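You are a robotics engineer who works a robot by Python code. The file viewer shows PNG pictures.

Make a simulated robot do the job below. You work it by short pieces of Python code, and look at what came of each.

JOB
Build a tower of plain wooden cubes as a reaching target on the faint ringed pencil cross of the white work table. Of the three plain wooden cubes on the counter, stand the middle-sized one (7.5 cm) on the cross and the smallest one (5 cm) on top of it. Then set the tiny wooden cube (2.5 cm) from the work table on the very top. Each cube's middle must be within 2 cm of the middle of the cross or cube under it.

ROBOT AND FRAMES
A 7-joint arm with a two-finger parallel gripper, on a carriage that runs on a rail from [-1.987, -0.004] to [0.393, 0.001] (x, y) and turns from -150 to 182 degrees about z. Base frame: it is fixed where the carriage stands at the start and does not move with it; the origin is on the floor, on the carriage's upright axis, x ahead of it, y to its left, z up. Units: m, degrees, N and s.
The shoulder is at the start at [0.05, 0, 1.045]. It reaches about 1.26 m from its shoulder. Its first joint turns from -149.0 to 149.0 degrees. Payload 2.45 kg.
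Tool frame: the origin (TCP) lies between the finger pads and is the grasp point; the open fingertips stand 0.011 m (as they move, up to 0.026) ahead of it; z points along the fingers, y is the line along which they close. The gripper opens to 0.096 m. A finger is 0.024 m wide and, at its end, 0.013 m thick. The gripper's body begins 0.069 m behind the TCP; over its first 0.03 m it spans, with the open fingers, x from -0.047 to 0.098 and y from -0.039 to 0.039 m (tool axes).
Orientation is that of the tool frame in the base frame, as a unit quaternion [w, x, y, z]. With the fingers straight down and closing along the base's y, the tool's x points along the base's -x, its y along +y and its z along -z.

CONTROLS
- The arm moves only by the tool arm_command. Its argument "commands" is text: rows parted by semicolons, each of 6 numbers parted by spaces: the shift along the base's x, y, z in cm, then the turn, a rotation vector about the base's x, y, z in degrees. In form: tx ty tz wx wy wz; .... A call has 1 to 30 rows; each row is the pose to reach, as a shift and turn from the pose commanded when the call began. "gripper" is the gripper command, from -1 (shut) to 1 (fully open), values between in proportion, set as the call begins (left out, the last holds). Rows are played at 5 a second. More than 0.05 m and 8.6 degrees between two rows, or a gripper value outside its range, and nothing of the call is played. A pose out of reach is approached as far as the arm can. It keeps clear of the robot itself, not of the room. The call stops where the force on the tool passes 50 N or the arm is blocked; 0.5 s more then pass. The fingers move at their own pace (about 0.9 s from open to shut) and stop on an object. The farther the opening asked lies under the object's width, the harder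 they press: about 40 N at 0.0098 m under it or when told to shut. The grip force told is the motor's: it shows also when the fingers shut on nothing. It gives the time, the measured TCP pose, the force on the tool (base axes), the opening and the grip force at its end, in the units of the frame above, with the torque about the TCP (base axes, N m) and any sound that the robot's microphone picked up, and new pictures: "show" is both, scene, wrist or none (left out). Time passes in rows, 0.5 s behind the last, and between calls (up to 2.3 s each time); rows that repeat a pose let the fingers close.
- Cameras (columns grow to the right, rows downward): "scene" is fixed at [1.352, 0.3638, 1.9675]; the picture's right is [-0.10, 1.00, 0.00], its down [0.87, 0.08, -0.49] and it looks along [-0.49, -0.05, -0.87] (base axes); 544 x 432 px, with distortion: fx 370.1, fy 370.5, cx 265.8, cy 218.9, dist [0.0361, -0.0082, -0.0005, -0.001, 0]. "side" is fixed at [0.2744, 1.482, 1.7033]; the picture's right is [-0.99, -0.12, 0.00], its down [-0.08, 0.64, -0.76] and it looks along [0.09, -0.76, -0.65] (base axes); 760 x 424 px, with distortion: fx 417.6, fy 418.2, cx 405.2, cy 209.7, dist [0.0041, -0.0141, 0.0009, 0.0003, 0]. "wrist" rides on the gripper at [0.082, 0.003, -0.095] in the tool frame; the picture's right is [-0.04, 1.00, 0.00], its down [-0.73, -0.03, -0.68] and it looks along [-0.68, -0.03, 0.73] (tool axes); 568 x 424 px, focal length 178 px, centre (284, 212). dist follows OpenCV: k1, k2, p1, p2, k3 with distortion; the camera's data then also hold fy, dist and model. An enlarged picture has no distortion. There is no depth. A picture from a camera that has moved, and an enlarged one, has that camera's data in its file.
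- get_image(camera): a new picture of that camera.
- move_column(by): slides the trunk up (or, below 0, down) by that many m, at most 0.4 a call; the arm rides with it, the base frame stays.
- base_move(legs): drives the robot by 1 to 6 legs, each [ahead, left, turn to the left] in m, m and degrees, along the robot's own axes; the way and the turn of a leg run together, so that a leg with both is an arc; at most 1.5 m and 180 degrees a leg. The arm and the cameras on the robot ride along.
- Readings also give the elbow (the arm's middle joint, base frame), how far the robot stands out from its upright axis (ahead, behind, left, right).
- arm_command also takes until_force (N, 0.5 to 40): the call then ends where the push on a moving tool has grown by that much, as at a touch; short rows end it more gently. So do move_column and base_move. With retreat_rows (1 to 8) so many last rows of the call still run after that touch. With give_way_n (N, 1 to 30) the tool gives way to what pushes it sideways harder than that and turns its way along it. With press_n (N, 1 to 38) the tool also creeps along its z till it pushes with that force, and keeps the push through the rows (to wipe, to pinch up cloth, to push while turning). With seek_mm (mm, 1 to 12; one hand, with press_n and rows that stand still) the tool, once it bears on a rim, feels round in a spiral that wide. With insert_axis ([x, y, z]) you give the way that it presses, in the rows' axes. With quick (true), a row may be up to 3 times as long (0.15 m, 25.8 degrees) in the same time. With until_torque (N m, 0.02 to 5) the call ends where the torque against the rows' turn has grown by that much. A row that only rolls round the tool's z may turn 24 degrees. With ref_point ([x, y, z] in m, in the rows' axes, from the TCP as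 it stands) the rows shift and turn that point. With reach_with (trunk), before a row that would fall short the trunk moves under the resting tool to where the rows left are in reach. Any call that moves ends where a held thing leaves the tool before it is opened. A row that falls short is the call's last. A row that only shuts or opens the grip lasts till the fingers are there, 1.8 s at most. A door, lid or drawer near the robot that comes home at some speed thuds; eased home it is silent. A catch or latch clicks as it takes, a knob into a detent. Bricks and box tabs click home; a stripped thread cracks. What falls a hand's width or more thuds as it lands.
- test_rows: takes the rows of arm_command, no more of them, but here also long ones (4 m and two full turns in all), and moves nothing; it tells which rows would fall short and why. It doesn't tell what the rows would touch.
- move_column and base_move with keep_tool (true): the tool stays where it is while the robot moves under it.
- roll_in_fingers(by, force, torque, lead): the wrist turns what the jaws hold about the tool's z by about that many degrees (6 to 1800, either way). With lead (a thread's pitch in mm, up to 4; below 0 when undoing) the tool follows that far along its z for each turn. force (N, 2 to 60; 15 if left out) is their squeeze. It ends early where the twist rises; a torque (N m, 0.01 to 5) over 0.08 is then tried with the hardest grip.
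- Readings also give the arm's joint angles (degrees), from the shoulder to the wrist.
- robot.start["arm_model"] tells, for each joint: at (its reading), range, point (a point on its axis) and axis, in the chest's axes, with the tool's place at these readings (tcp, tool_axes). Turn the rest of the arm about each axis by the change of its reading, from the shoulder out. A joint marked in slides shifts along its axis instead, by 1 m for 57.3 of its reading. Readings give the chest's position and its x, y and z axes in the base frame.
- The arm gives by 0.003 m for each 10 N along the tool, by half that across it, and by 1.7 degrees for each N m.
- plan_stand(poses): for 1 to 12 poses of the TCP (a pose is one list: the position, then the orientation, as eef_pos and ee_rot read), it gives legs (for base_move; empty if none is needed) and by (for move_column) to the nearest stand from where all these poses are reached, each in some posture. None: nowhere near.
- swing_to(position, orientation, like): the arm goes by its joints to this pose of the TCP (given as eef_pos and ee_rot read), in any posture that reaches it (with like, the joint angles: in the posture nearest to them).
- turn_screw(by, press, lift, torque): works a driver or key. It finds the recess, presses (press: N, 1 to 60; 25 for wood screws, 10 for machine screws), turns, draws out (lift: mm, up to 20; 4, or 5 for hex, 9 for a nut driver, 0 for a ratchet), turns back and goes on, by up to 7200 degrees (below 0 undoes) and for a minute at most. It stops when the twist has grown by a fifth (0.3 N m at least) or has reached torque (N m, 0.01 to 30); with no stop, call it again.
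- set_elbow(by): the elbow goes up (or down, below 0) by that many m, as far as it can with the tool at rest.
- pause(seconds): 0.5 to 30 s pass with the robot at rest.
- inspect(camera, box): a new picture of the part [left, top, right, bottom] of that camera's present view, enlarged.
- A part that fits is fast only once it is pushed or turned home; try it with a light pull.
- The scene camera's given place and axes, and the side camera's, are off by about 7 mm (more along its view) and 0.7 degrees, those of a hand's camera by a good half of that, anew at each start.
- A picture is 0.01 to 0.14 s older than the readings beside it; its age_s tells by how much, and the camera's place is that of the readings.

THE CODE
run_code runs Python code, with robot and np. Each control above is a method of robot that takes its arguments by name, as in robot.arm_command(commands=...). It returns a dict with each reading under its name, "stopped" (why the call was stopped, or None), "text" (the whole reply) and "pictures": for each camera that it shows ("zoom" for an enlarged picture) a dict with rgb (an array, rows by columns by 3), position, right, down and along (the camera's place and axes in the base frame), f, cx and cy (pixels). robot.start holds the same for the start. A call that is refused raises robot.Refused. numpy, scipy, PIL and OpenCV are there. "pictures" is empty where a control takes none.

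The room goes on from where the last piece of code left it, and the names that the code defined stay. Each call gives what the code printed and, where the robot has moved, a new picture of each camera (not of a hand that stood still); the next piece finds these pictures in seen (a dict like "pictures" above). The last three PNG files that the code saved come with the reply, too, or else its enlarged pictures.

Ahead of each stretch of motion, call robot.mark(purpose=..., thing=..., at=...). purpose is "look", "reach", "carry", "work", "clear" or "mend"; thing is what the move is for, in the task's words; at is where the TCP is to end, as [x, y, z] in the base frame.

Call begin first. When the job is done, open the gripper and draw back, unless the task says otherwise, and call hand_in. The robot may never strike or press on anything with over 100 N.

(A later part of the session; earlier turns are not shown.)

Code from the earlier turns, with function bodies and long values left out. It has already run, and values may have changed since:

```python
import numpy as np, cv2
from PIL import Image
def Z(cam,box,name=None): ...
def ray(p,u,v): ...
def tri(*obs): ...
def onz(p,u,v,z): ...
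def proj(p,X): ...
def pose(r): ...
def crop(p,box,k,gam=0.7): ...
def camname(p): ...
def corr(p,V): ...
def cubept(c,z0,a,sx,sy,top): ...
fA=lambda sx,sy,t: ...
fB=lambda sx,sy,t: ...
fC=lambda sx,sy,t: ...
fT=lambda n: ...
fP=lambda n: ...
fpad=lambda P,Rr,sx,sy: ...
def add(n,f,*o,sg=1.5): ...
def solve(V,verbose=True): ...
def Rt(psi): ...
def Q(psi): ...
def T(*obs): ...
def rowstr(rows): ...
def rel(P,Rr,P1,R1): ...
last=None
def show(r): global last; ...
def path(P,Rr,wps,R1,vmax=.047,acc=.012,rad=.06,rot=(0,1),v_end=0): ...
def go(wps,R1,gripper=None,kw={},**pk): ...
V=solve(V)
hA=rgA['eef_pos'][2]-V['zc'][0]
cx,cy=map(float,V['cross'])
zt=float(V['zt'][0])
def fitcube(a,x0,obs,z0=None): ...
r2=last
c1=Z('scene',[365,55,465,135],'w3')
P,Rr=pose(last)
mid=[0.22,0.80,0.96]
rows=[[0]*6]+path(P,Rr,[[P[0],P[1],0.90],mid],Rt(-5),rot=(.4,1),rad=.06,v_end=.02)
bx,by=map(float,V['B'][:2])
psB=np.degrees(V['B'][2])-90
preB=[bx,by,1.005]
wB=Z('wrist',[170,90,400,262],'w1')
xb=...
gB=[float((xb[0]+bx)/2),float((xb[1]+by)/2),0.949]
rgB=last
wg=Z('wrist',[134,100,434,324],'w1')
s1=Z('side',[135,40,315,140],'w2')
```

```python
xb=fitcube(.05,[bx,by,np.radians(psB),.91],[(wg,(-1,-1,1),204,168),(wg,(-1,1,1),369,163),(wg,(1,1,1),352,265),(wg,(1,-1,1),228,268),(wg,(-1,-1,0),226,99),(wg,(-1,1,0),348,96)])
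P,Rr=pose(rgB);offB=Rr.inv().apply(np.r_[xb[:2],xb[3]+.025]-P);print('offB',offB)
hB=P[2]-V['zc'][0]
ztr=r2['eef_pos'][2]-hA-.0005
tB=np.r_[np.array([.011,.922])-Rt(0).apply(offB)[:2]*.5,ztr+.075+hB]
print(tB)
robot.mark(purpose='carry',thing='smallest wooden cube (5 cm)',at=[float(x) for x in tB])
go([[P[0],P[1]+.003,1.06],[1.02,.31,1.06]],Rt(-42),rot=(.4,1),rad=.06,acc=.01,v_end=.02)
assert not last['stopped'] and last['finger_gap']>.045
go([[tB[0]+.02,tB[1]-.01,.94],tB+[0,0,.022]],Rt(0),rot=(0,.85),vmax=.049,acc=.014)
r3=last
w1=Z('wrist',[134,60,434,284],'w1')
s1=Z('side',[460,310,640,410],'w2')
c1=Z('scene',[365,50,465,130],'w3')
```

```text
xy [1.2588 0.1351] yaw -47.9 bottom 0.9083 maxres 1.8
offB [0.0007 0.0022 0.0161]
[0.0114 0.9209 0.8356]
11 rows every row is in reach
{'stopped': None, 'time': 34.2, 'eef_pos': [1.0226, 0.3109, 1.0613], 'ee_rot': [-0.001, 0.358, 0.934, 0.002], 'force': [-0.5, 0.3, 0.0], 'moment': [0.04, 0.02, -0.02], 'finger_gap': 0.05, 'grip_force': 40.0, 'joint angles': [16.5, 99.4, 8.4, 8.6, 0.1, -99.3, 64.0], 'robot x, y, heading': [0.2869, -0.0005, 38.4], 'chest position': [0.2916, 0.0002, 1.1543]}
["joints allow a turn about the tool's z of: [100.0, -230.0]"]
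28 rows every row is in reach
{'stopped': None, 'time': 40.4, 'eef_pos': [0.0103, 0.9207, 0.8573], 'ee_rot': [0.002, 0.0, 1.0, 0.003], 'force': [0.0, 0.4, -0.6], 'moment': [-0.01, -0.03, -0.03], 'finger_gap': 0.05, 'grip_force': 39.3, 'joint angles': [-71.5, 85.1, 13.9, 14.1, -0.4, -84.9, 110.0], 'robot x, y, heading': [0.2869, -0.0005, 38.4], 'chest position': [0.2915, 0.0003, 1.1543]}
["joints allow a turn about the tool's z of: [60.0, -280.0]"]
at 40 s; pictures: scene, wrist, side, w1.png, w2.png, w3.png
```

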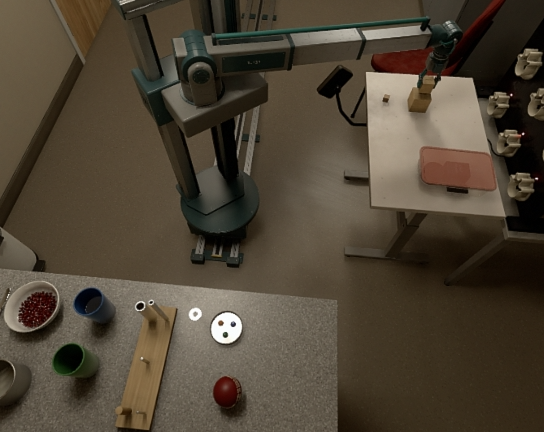

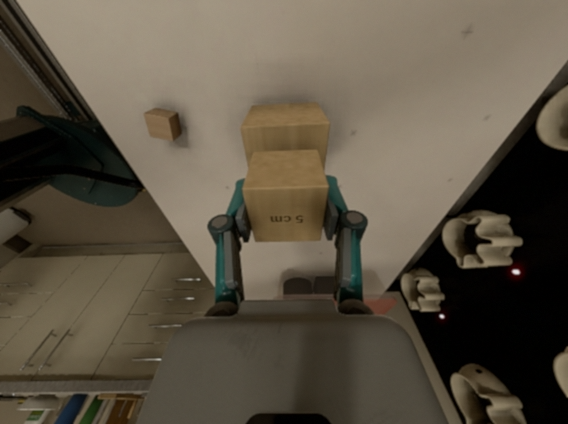

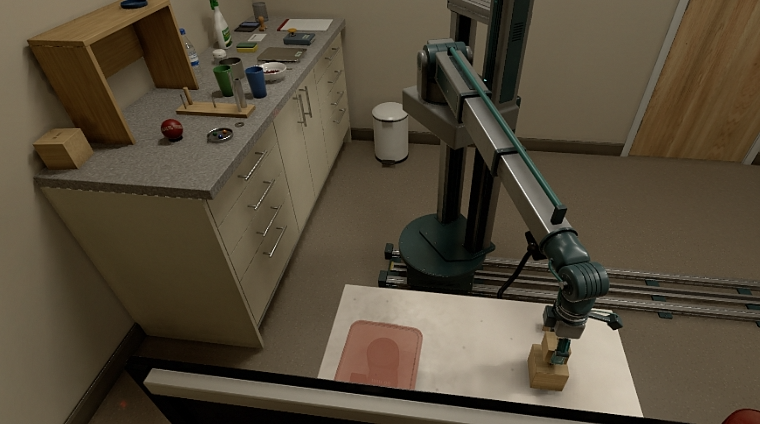

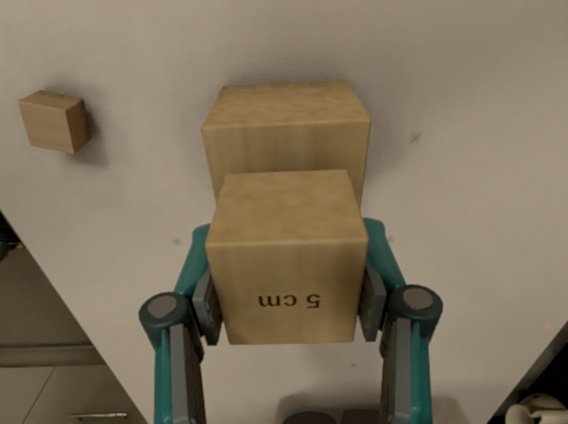

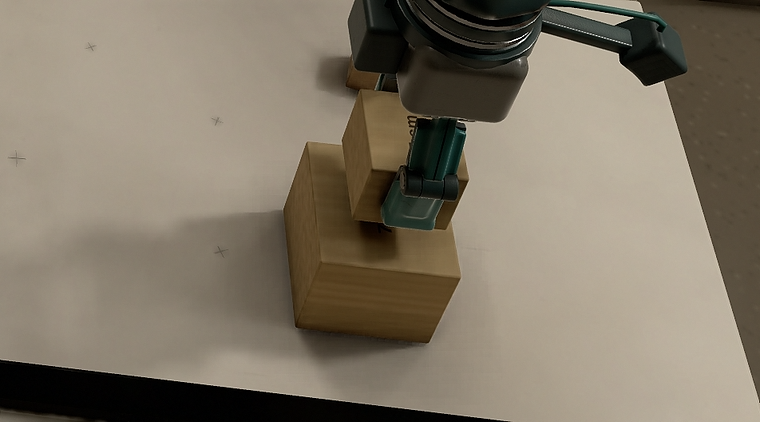

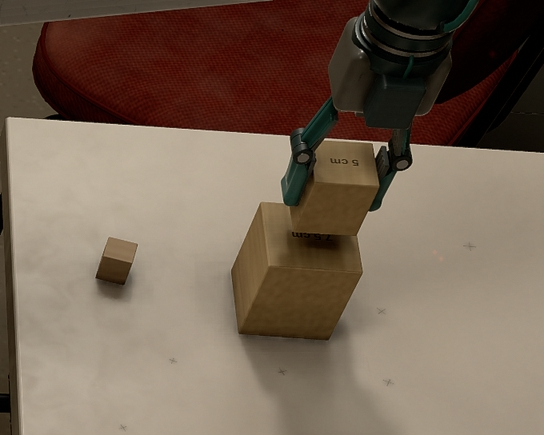

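```python
xa=fitcube(.075,[cx,cy,0,.72],[(s1,(1,1,1),321,261),(s1,(-1,1,1),461,277),(s1,(1,1,0),296,328),(s1,(-1,1,0),429,343),(s1,(1,-1,1),307,142),(s1,(1,-1,0),284,211),
 (c1,(1,1,0),329,339),(c1,(1,-1,0),239,333),(c1,(1,-1,1),268,266),(c1,(1,1,1),362,272),(c1,(-1,-1,1),260,203)])
xb=fitcube(.05,[cx,cy,0,.815],[(s1,(1,1,1),371,169),(s1,(-1,1,1),469,180),(s1,(1,1,0),353,219),(s1,(-1,1,0),446,229),(s1,(1,-1,1),360,89),(s1,(1,-1,0),342,140),
 (c1,(1,1,0),356,235),(c1,(1,-1,0),293,231),(c1,(1,-1,1),313,182),(c1,(1,1,1),379,186),(c1,(-1,1,1),372,143)])
print('wrist')
wa=fitcube(.075,[cx,cy,0,.72],[(w1,(-1,-1,1),202,126),(w1,(-1,1,1),370,121),(w1,(-1,-1,0),223,86),(w1,(-1,1,0),348,81)])
wb=fitcube(.05,[cx,cy,0,.815],[(w1,(-1,-1,1),205,244),(w1,(-1,1,1),368,239),(w1,(-1,-1,0),226,174),(w1,(-1,1,0),346,170),(w1,(1,1,1),353,342),(w1,(1,-1,1),229,344)])
dx,dy=(xa[:2]-xb[:2])*100;gap=(xb[3]-xa[3]-.075)*100
print(dx,dy,gap)
assert np.hypot(dx,dy)<.8 and 1.7<gap<2.7
show(robot.arm_command(commands=rowstr([[dx*min(1,-z),dy*min(1,-z),z,0,0,0] for z in(-.5,-1,-1.4,-1.7,-1.9,-2.1,-2.3,-2.5,-2.7,-2.9)]),until_force=2.5))
r4=last
s1=Z('side',[460,310,640,410],'w2')
c1=Z('scene',[365,50,465,130],'w3')
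```

```text
xy [0.0096 0.9222] yaw 0.3 bottom 0.7178 maxres 1.5
xy [0.0085 0.9213] yaw 0.0 bottom 0.8161 maxres 2.2
wrist
xy [0.0107 0.9228] yaw -0.8 bottom 0.7179 maxres 1.2
xy [0.0094 0.9223] yaw -0.4 bottom 0.8166 maxres 1.0
0.10100753331939352 0.08437940237523422 2.32831215921306
{'stopped': "stopped in row 9: the force on the tool changed by as much as was asked; the commanded pose now lies on the row's line, as far along as the tool got", 'time': 42.8, 'eef_pos': [0.0118, 0.9223, 0.8342], 'ee_rot': [0.002, 0.0, 1.0, 0.003], 'force': [-0.6, 0.7, 0.7], 'moment': [-0.01, -0.01, 0.0], 'finger_gap': 0.05, 'grip_force': 39.9, 'joint angles': [-71.4, 83.8, 14.0, 14.1, -0.4, -83.6, 109.8], 'robot x, y, heading': [0.2869, -0.0005, 38.4], 'chest position': [0.2915, 0.0002, 1.1543]}
["joints allow a turn about the tool's z of: [60.0, -280.0]", "stopped in row 9: the force on the tool changed by as much as was asked; the commanded pose now lies on the row's line, as far along as the tool got"]
at 43 s; pictures: scene, wrist, side, w2.png, w3.png
```

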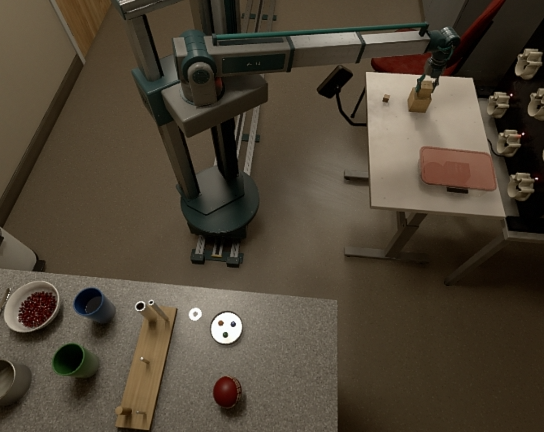

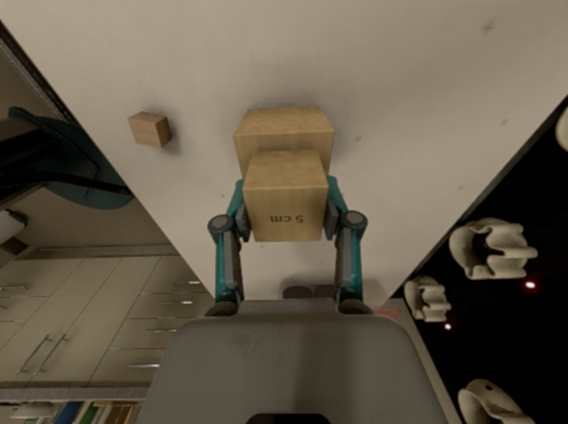

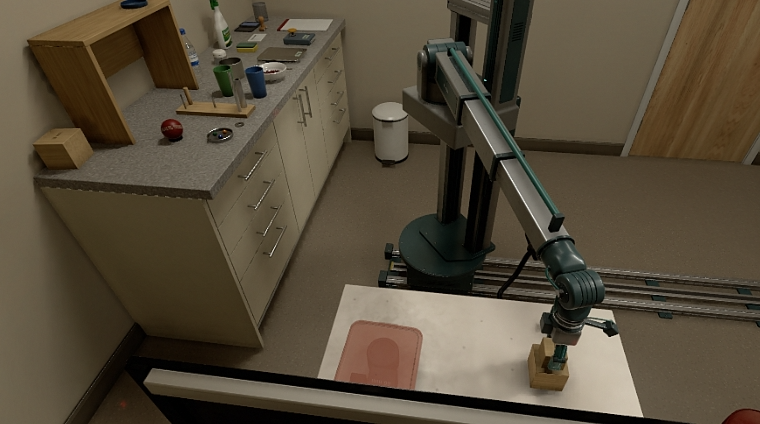

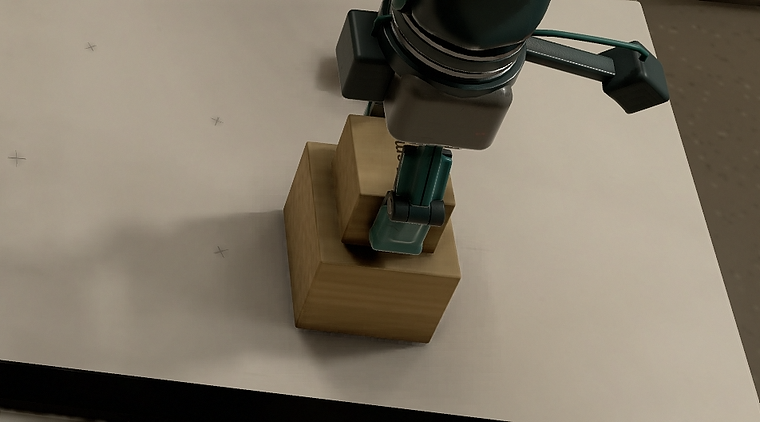

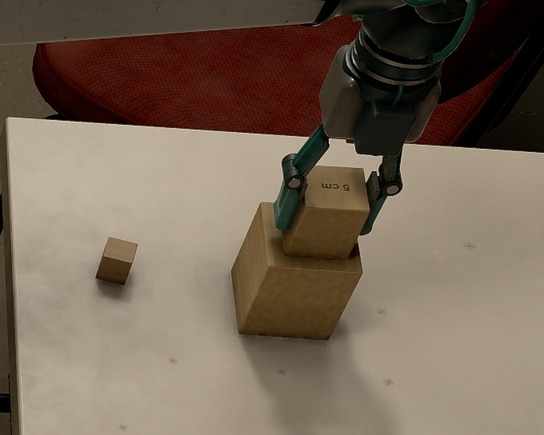

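```python
V=solve(V,verbose=False);print(V['C'],V['zt'],V['cross'])
P,Rr=pose(last)
up=[float(P[0]),float(P[1]),0.89]
robot.mark(purpose='clear',thing='smallest wooden cube (5 cm)',at=up)
show(robot.arm_command(commands=rowstr([[0]*6]+path(P,Rr,[up],Rr,v_end=.01)),gripper=0.5))
assert not last['stopped']
tx,ty=map(float,V['C'][:2]);psC=np.degrees(V['C'][2])
preC=[tx,ty,0.79]
robot.mark(purpose='reach',thing='tiny wooden cube (2.5 cm)',at=preC)
go([[tx,ty,0.90],preC],Rt(psC),gripper=0.15,rot=(0,.8),rad=.05,acc=.01)
rC=last
w1=Z('wrist',[184,100,384,250],'w1')
s1=Z('side',[460,260,676,400],'w2')
c1=Z('scene',[345,40,455,128],'w3')
```

```text
[-0.0143  0.7852 -0.2439] [0.719] [0.0105 0.9218]
{'stopped': None, 'time': 44.6, 'eef_pos': [0.0124, 0.9215, 0.8909], 'ee_rot': [0.002, 0.0, 1.0, 0.0], 'force': [0.5, -0.1, 0.3], 'moment': [-0.03, 0.0, 0.06], 'finger_gap': 0.0719, 'grip_force': 0.0, 'joint angles': [-71.3, 87.1, 13.8, 14.0, -0.3, -87.3, 109.8], 'robot x, y, heading': [0.2869, -0.0005, 38.4], 'chest position': [0.2915, 0.0003, 1.1543]}
["joints allow a turn about the tool's z of: [60.0, -280.0]"]
9 rows every row is in reach
{'stopped': None, 'time': 46.9, 'eef_pos': [-0.0145, 0.7859, 0.79], 'ee_rot': [0.001, 0.121, 0.993, 0.002], 'force': [0.6, 0.2, 0.0], 'moment': [-0.02, -0.04, 0.0], 'finger_gap': 0.0548, 'grip_force': 0.1, 'joint angles': [-76.2, 79.9, 10.8, 11.0, -0.1, -79.7, 128.6], 'robot x, y, heading': [0.2869, -0.0005, 38.4], 'chest position': [0.2915, 0.0002, 1.1543]}
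["joints allow a turn about the tool's z of: [40.0, -300.0]"]
at 47 s; pictures: scene, wrist, side, w1.png, w2.png, w3.png
```

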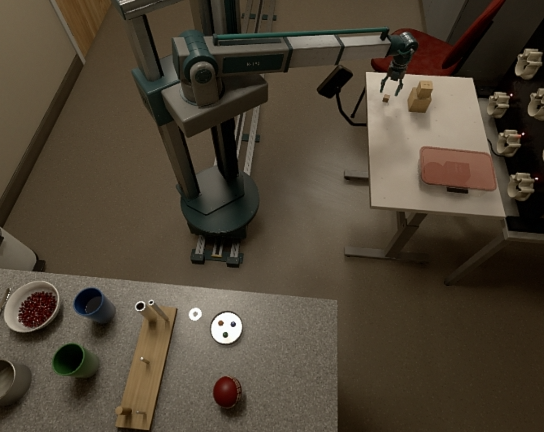

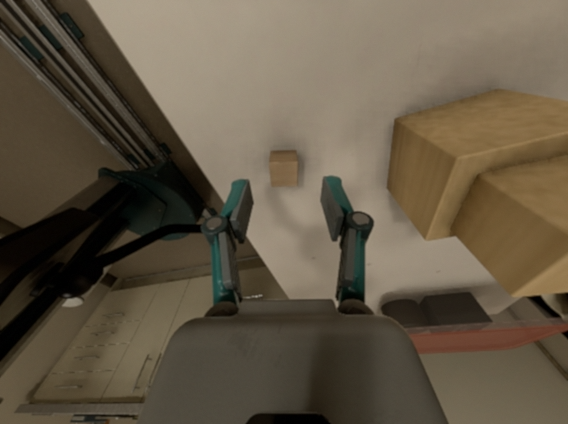

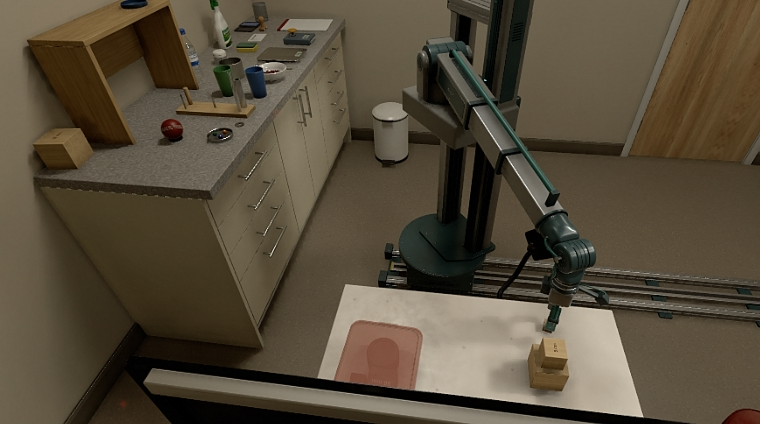

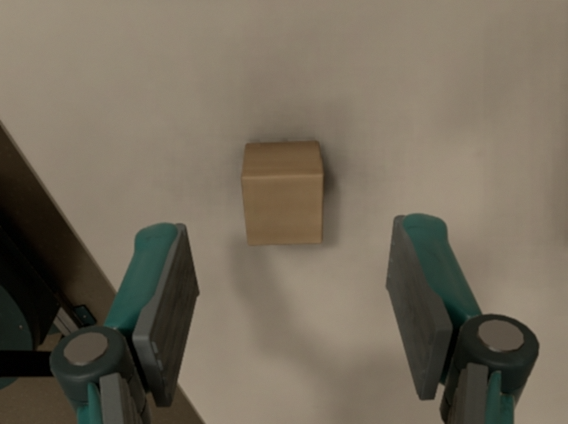

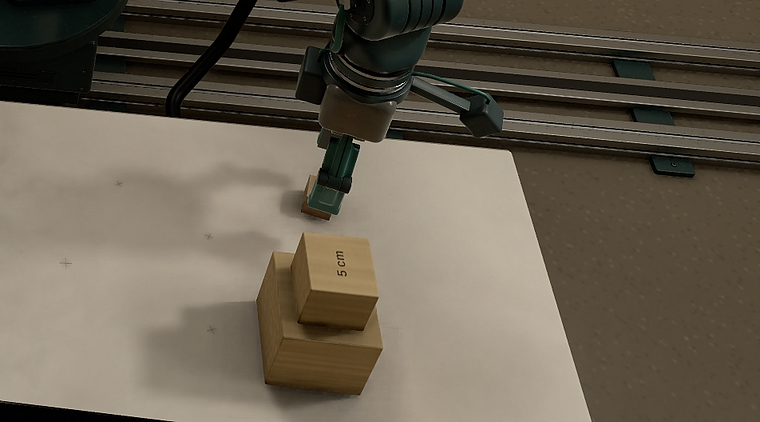

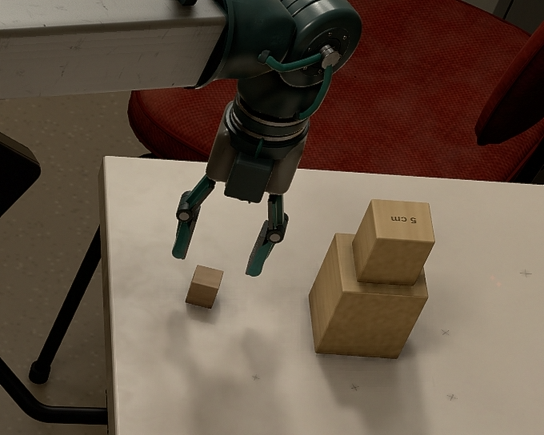

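```python
xc=fitcube(.025,[tx,ty,np.radians(psC),.72],[(w1,(-1,-1,1),241,177),(w1,(-1,1,1),323,174),(w1,(-1,-1,0),246,143),(w1,(-1,1,0),318,141),(w1,(1,1,1),321,243),(w1,(1,-1,1),248,245)],z0=.719)
assert np.hypot(xc[0]-tx,xc[1]-ty)<.005
gC=[float(xc[0]),float(xc[1]),0.7505]
robot.mark(purpose='reach',thing='tiny wooden cube (2.5 cm)',at=gC)
go([gC],Rt(psC),acc=.005)
assert not last['stopped'] and np.linalg.norm(last['force'])<3 and last['eef_pos'][2]>.7465
show(robot.arm_command(commands='0 0 0 0 0 0',gripper=-0.65))
rgC=last
wg=Z('wrist',[184,120,384,270],'w1')
c1=Z('scene',[365,50,465,130],'w3')
```

```text
xy [-0.0136  0.784 ] yaw -14.4 bottom 0.719 maxres 0.7
5 rows every row is in reach
{'stopped': None, 'time': 48.4, 'eef_pos': [-0.0136, 0.7819, 0.7517], 'ee_rot': [0.0, 0.121, 0.993, -0.003], 'force': [-0.2, -0.4, -0.2], 'moment': [0.02, -0.02, -0.01], 'finger_gap': 0.0548, 'grip_force': 0.0, 'joint angles': [-76.2, 77.3, 11.0, 11.2, 0.1, -77.5, 128.5], 'robot x, y, heading': [0.2869, -0.0005, 38.4], 'chest position': [0.2915, 0.0002, 1.1543]}
["joints allow a turn about the tool's z of: [40.0, -300.0]"]
{'stopped': None, 'time': 49.8, 'eef_pos': [-0.0137, 0.782, 0.7512], 'ee_rot': [0.0, 0.121, 0.993, -0.003], 'force': [-0.2, 0.0, -0.5], 'moment': [-0.01, 0.02, 0.0], 'finger_gap': 0.0252, 'grip_force': 24.5, 'joint angles': [-76.2, 77.2, 11.0, 11.2, 0.1, -77.5, 128.6], 'robot x, y, heading': [0.2869, -0.0005, 38.4], 'chest position': [0.2915, 0.0003, 1.1543]}
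['mean force: [-0.13, 0.1, 0.17]', "joints allow a turn about the tool's z of: [40.0, -300.0]"]
at 50 s; pictures: scene, wrist, side, w1.png, w3.png
```

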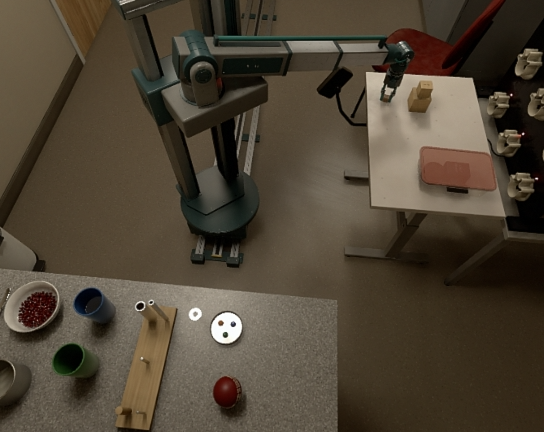

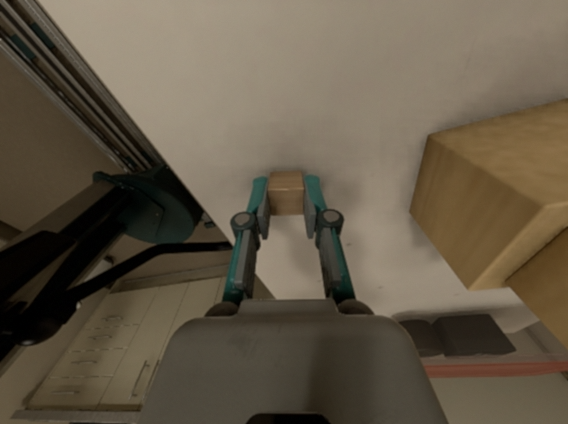

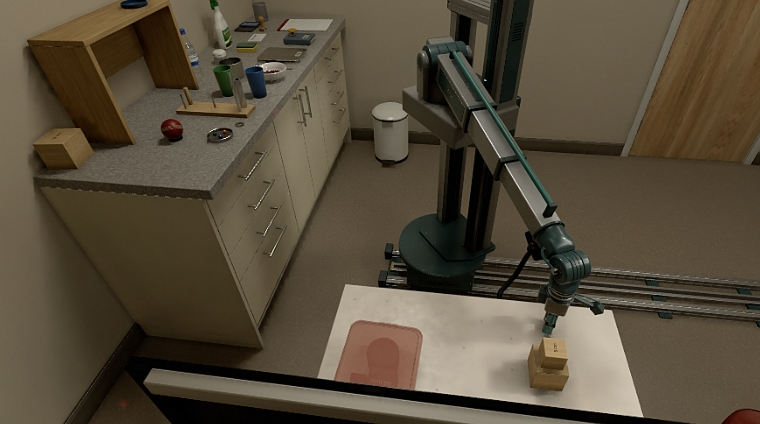

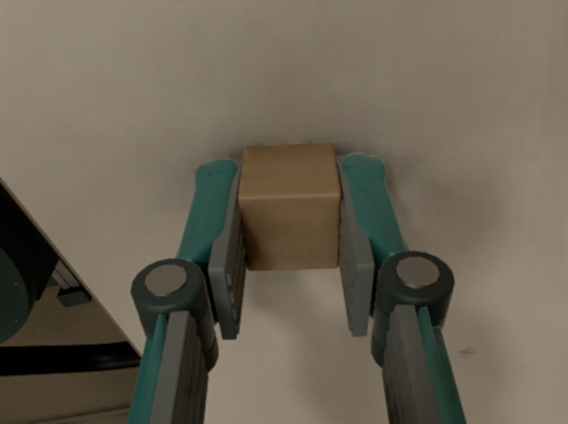

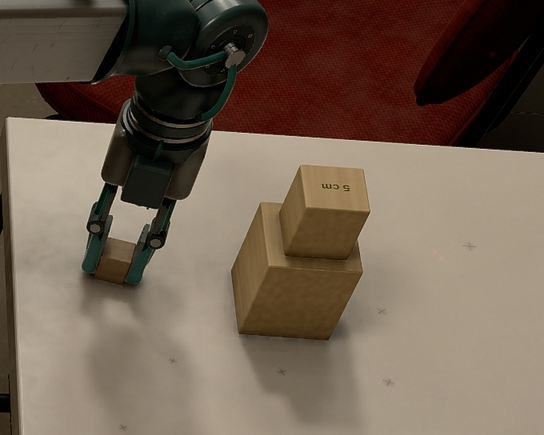

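```python
P,Rr=pose(last)
tC=np.array([.0115,.922,P[2]+.125])
robot.mark(purpose='carry',thing='tiny wooden cube (2.5 cm)',at=[float(x) for x in tC])
go([[P[0],P[1],tC[2]+.045],tC+[0,0,.045],tC+[0,0,.016]],Rt(0),rot=(.15,.85),rad=.06,acc=.008)
r5=last
w1=Z('wrist',[184,110,384,260],'w1')
s1=Z('side',[470,300,650,400],'w2')
c1=Z('scene',[380,50,470,122],'w3')
```

```text
12 rows every row is in reach
{'stopped': None, 'time': 52.6, 'eef_pos': [0.0112, 0.9239, 0.8893], 'ee_rot': [-0.001, -0.001, 1.0, 0.002], 'force': [0.4, 0.1, -0.1], 'moment': [0.01, -0.01, 0.01], 'finger_gap': 0.0252, 'grip_force': 23.8, 'joint angles': [-71.3, 87.1, 13.9, 14.0, 0.0, -86.8, 109.7], 'robot x, y, heading': [0.2869, -0.0005, 38.4], 'chest position': [0.2915, 0.0003, 1.1543]}
["joints allow a turn about the tool's z of: [60.0, -280.0]"]
at 53 s; pictures: scene, wrist, side, w1.png, w2.png, w3.png
```

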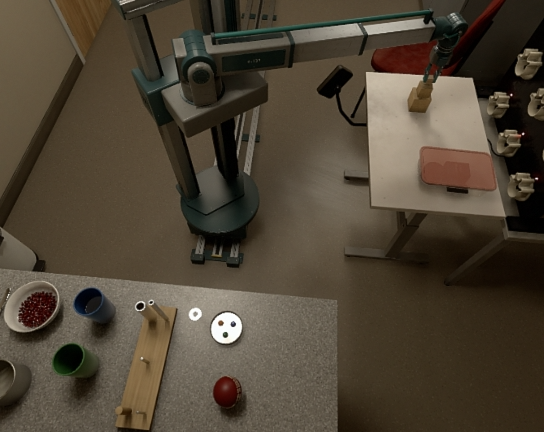

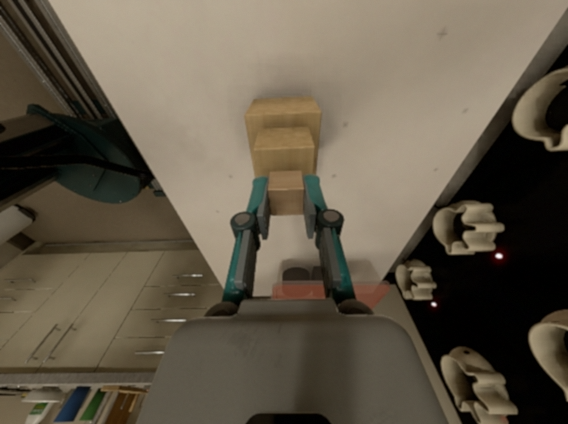

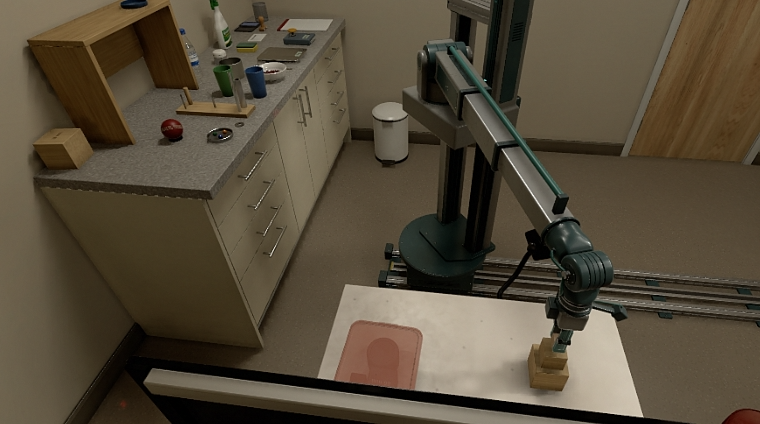

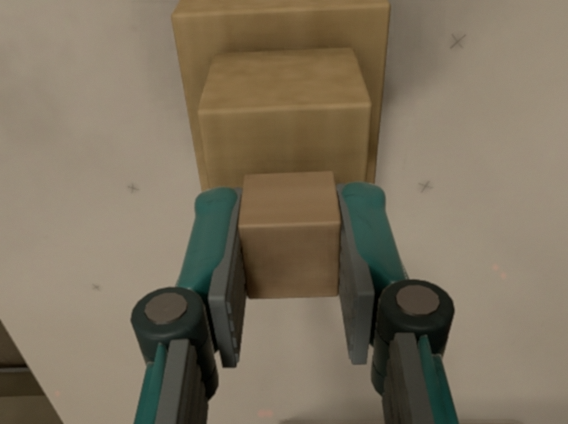

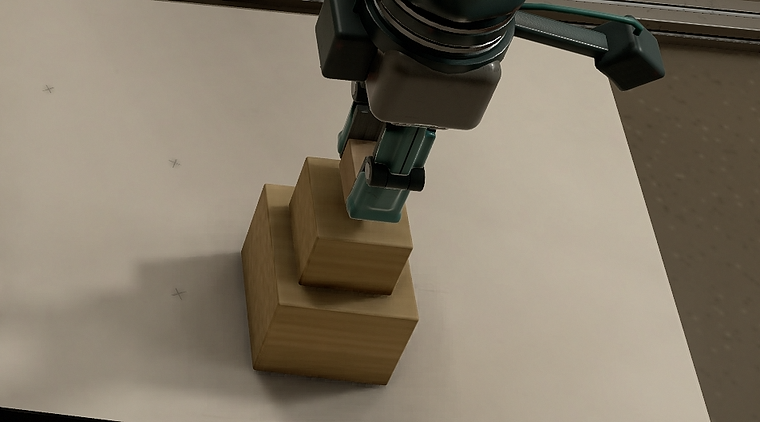

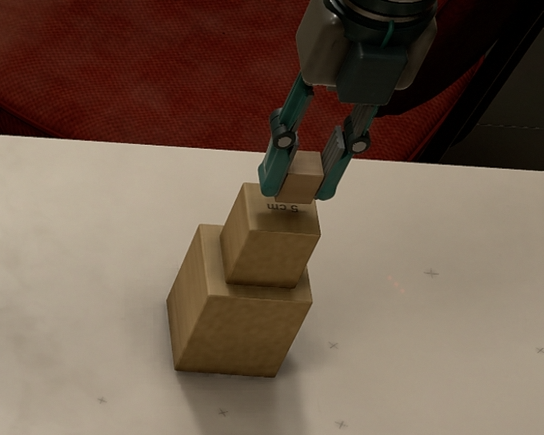

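```python
wb=fitcube(.05,[cx,cy,0,.794],[(w1,(-1,-1,1),198,112),(w1,(-1,1,1),371,105),(w1,(-1,-1,0),215,55),(w1,(-1,1,0),351,48)],z0=.794)
wc_=fitcube(.025,[cx,cy,0,.857],[(w1,(-1,-1,1),238,227),(w1,(-1,1,1),340,223),(w1,(-1,-1,0),244,175),(w1,(-1,1,0),333,171),(w1,(1,1,1),336,295),(w1,(1,-1,1),248,298)],z0=.857)
dx,dy=(wb[:2]-wc_[:2])*100;print(dx,dy)
assert np.hypot(dx,dy)<.7
show(robot.arm_command(commands=rowstr([[dx*min(1,-z/.7),dy*min(1,-z/.7),z,0,0,0] for z in(-.35,-.7,-.95,-1.15,-1.35,-1.55,-1.75,-1.95,-2.15)]),until_force=2.0))
r6=last
s1=Z('side',[470,300,650,400],'w2')
c1=Z('scene',[380,50,470,122],'w3')
```

```text
xy [0.0122 0.9242] yaw 0.2 bottom 0.794 maxres 1.5
xy [0.0127 0.9247] yaw 0.1 bottom 0.857 maxres 2.0
-0.04558208041161582 -0.05244947239696485
{'stopped': "stopped in row 8: the force on the tool changed by as much as was asked; the commanded pose now lies on the row's line, as far along as the tool got", 'time': 54.7, 'eef_pos': [0.0095, 0.923, 0.875], 'ee_rot': [-0.001, 0.0, 1.0, 0.003], 'force': [-0.1, 0.2, 0.0], 'moment': [0.0, -0.02, 0.03], 'finger_gap': 0.0252, 'grip_force': 23.8, 'joint angles': [-71.4, 86.2, 13.9, 14.1, 0.0, -85.9, 109.8], 'robot x, y, heading': [0.2869, -0.0005, 38.4], 'chest position': [0.2915, 0.0002, 1.1543]}
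["joints allow a turn about the tool's z of: [60.0, -280.0]", "stopped in row 8: the force on the tool changed by as much as was asked; the commanded pose now lies on the row's line, as far along as the tool got"]
at 55 s; pictures: scene, wrist, side, w2.png, w3.png
```

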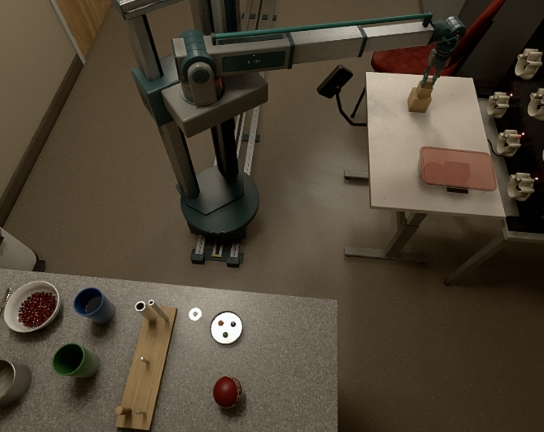

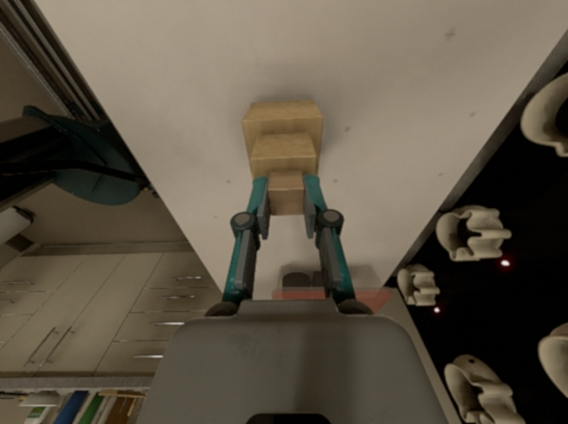

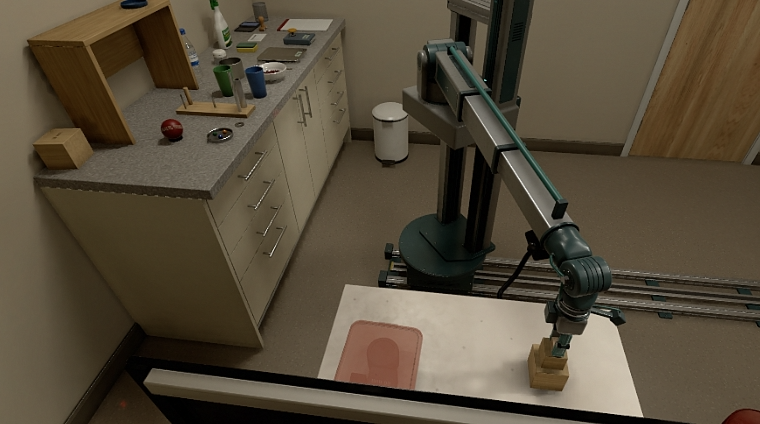

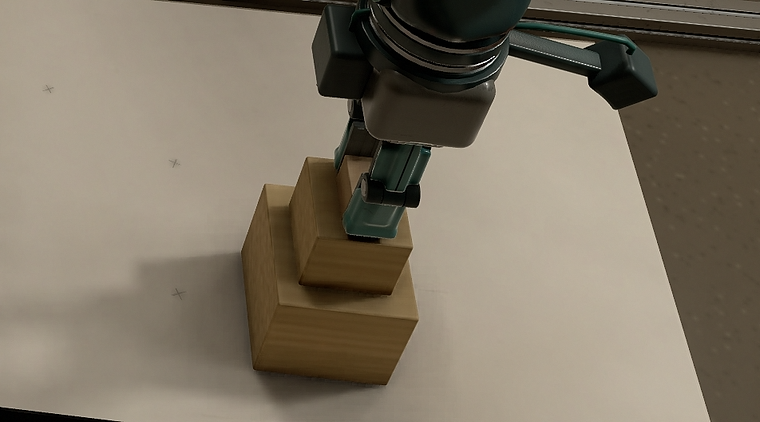

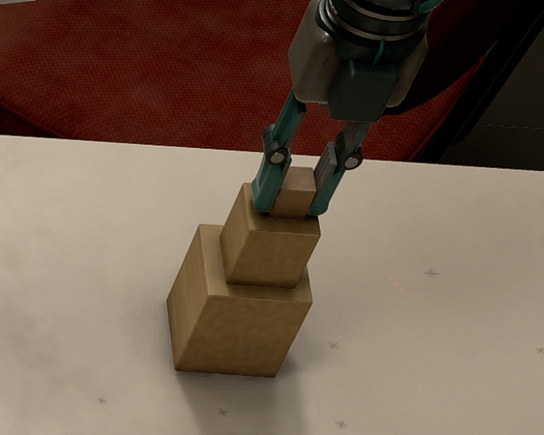

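```python
P,Rr=pose(last)
end=[0.03,0.86,1.02]
robot.mark(purpose='clear',thing='tiny wooden cube (2.5 cm)',at=end)
rows=[[0]*6]+path(P,Rr,[[P[0],P[1],0.97],end],Rr,acc=.01,rad=.04)
print(robot.test_rows(commands=rowstr(rows))['text'])
show(robot.arm_command(commands=rowstr(rows),gripper=1))
s1=Z('side',[486,325,612,395],'w1')
c1=Z('scene',[380,50,470,122],'w2')
k1=Z('scene',[85,285,265,430],'w3')
```

```text
every row is in reach
{'stopped': None, 'time': 57.8, 'eef_pos': [0.0291, 0.8602, 1.0205], 'ee_rot': [0.0, 0.0, 1.0, 0.004], 'force': [-0.6, 0.1, -0.3], 'moment': [0.01, 0.01, 0.0], 'finger_gap': 0.0958, 'grip_force': 0.1, 'joint angles': [-71.5, 95.3, 12.1, 12.2, 0.0, -95.0, 109.9], 'robot x, y, heading': [0.2869, -0.0005, 38.4], 'chest position': [0.2915, 0.0003, 1.1543]}
["joints allow a turn about the tool's z of: [60.0, -280.0]"]
at 58 s; pictures: scene, wrist, side, w1.png, w2.png, w3.png
```

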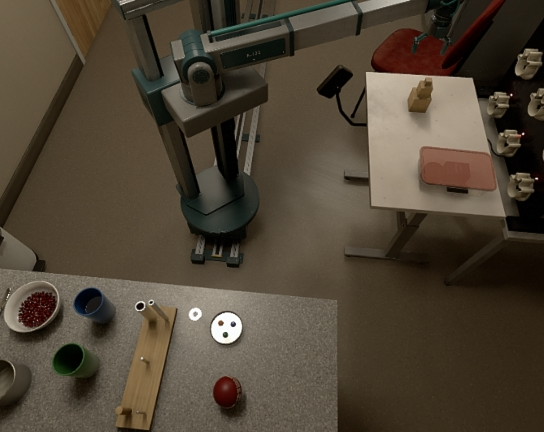

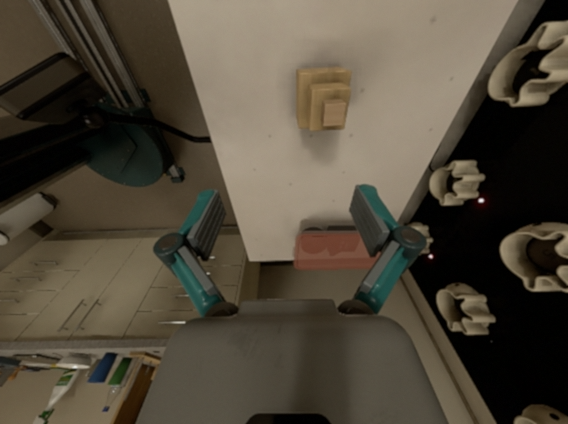

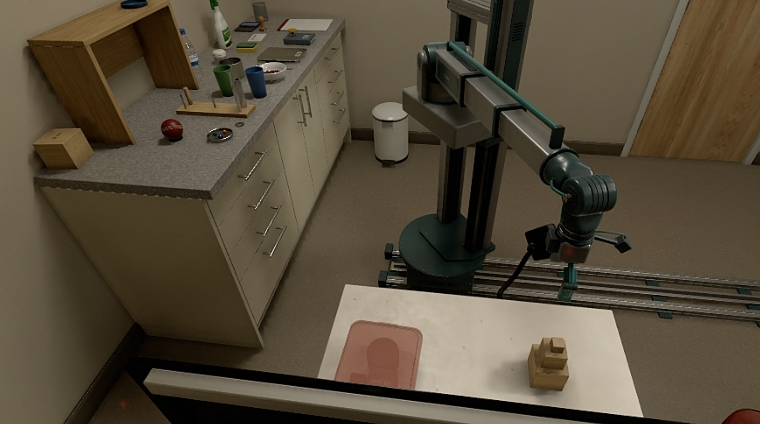

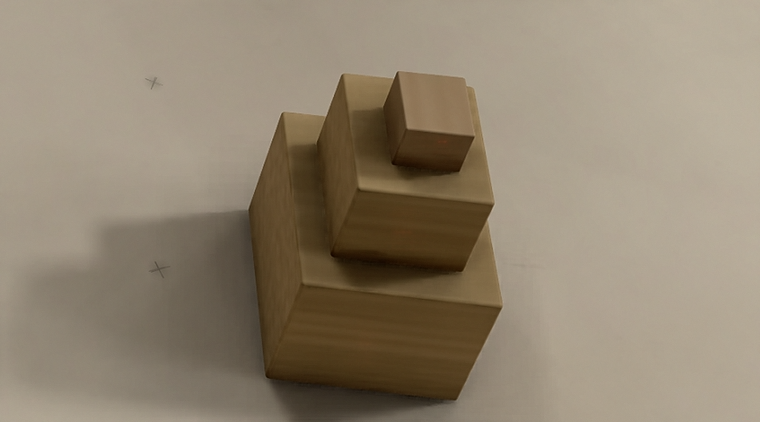

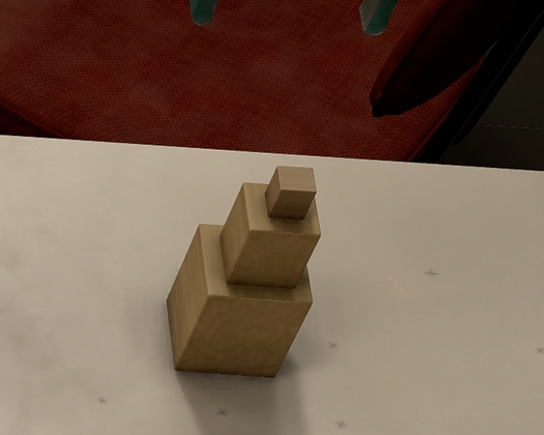

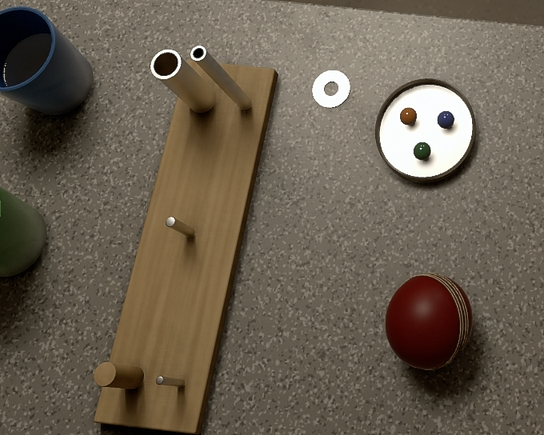

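```python
a=fitcube(.075,[cx,cy,0,.72],[(s1,(1,1,1),302,284),(s1,(-1,1,1),502,307),(s1,(1,1,0),266,377),(s1,(-1,1,0),456,400),(s1,(1,-1,1),282,112),(c1,(1,1,0),275,377),(c1,(1,-1,0),175,370),(c1,(1,-1,1),208,295),(c1,(1,1,1),312,302),(c1,(-1,-1,1),199,225)])
b=fitcube(.05,[cx,cy,0,.79],[(s1,(1,1,1),358,189),(s1,(-1,1,1),494,205),(s1,(1,1,0),332,255),(s1,(-1,1,0),462,271),(s1,(1,-1,1),342,73),(c1,(1,-1,1),250,230),(c1,(1,1,1),320,235),(c1,(-1,-1,1),243,183),(c1,(1,-1,0),227,283)])
c=fitcube(.025,[cx,cy,0,.84],[(s1,(1,1,1),407,129),(s1,(-1,1,1),475,136),(s1,(1,-1,1),397,71),(s1,(-1,-1,1),464,78),(s1,(-1,1,0),459,171),(c1,(-1,-1,1),277,167),(c1,(-1,1,1),312,169),(c1,(1,1,1),316,192),(c1,(1,-1,1),281,190)])
print('mm:',np.linalg.norm(a[:2]-V['cross'])*1e3,np.linalg.norm(b[:2]-a[:2])*1e3,np.linalg.norm(c[:2]-b[:2])*1e3)
```

```text
xy [0.0108 0.9227] yaw 0.0 bottom 0.7185 maxres 1.4
xy [0.0112 0.9231] yaw -0.1 bottom 0.7935 maxres 1.6
xy [0.0099 0.9242] yaw 0.5 bottom 0.8431 maxres 0.6
mm: 0.8941109796591454 0.6335362195110082 1.6740280650162447
at 58 s; pictures: none, as the robot has not moved
```

Request:
hand_in()

```text
Handed in.
```

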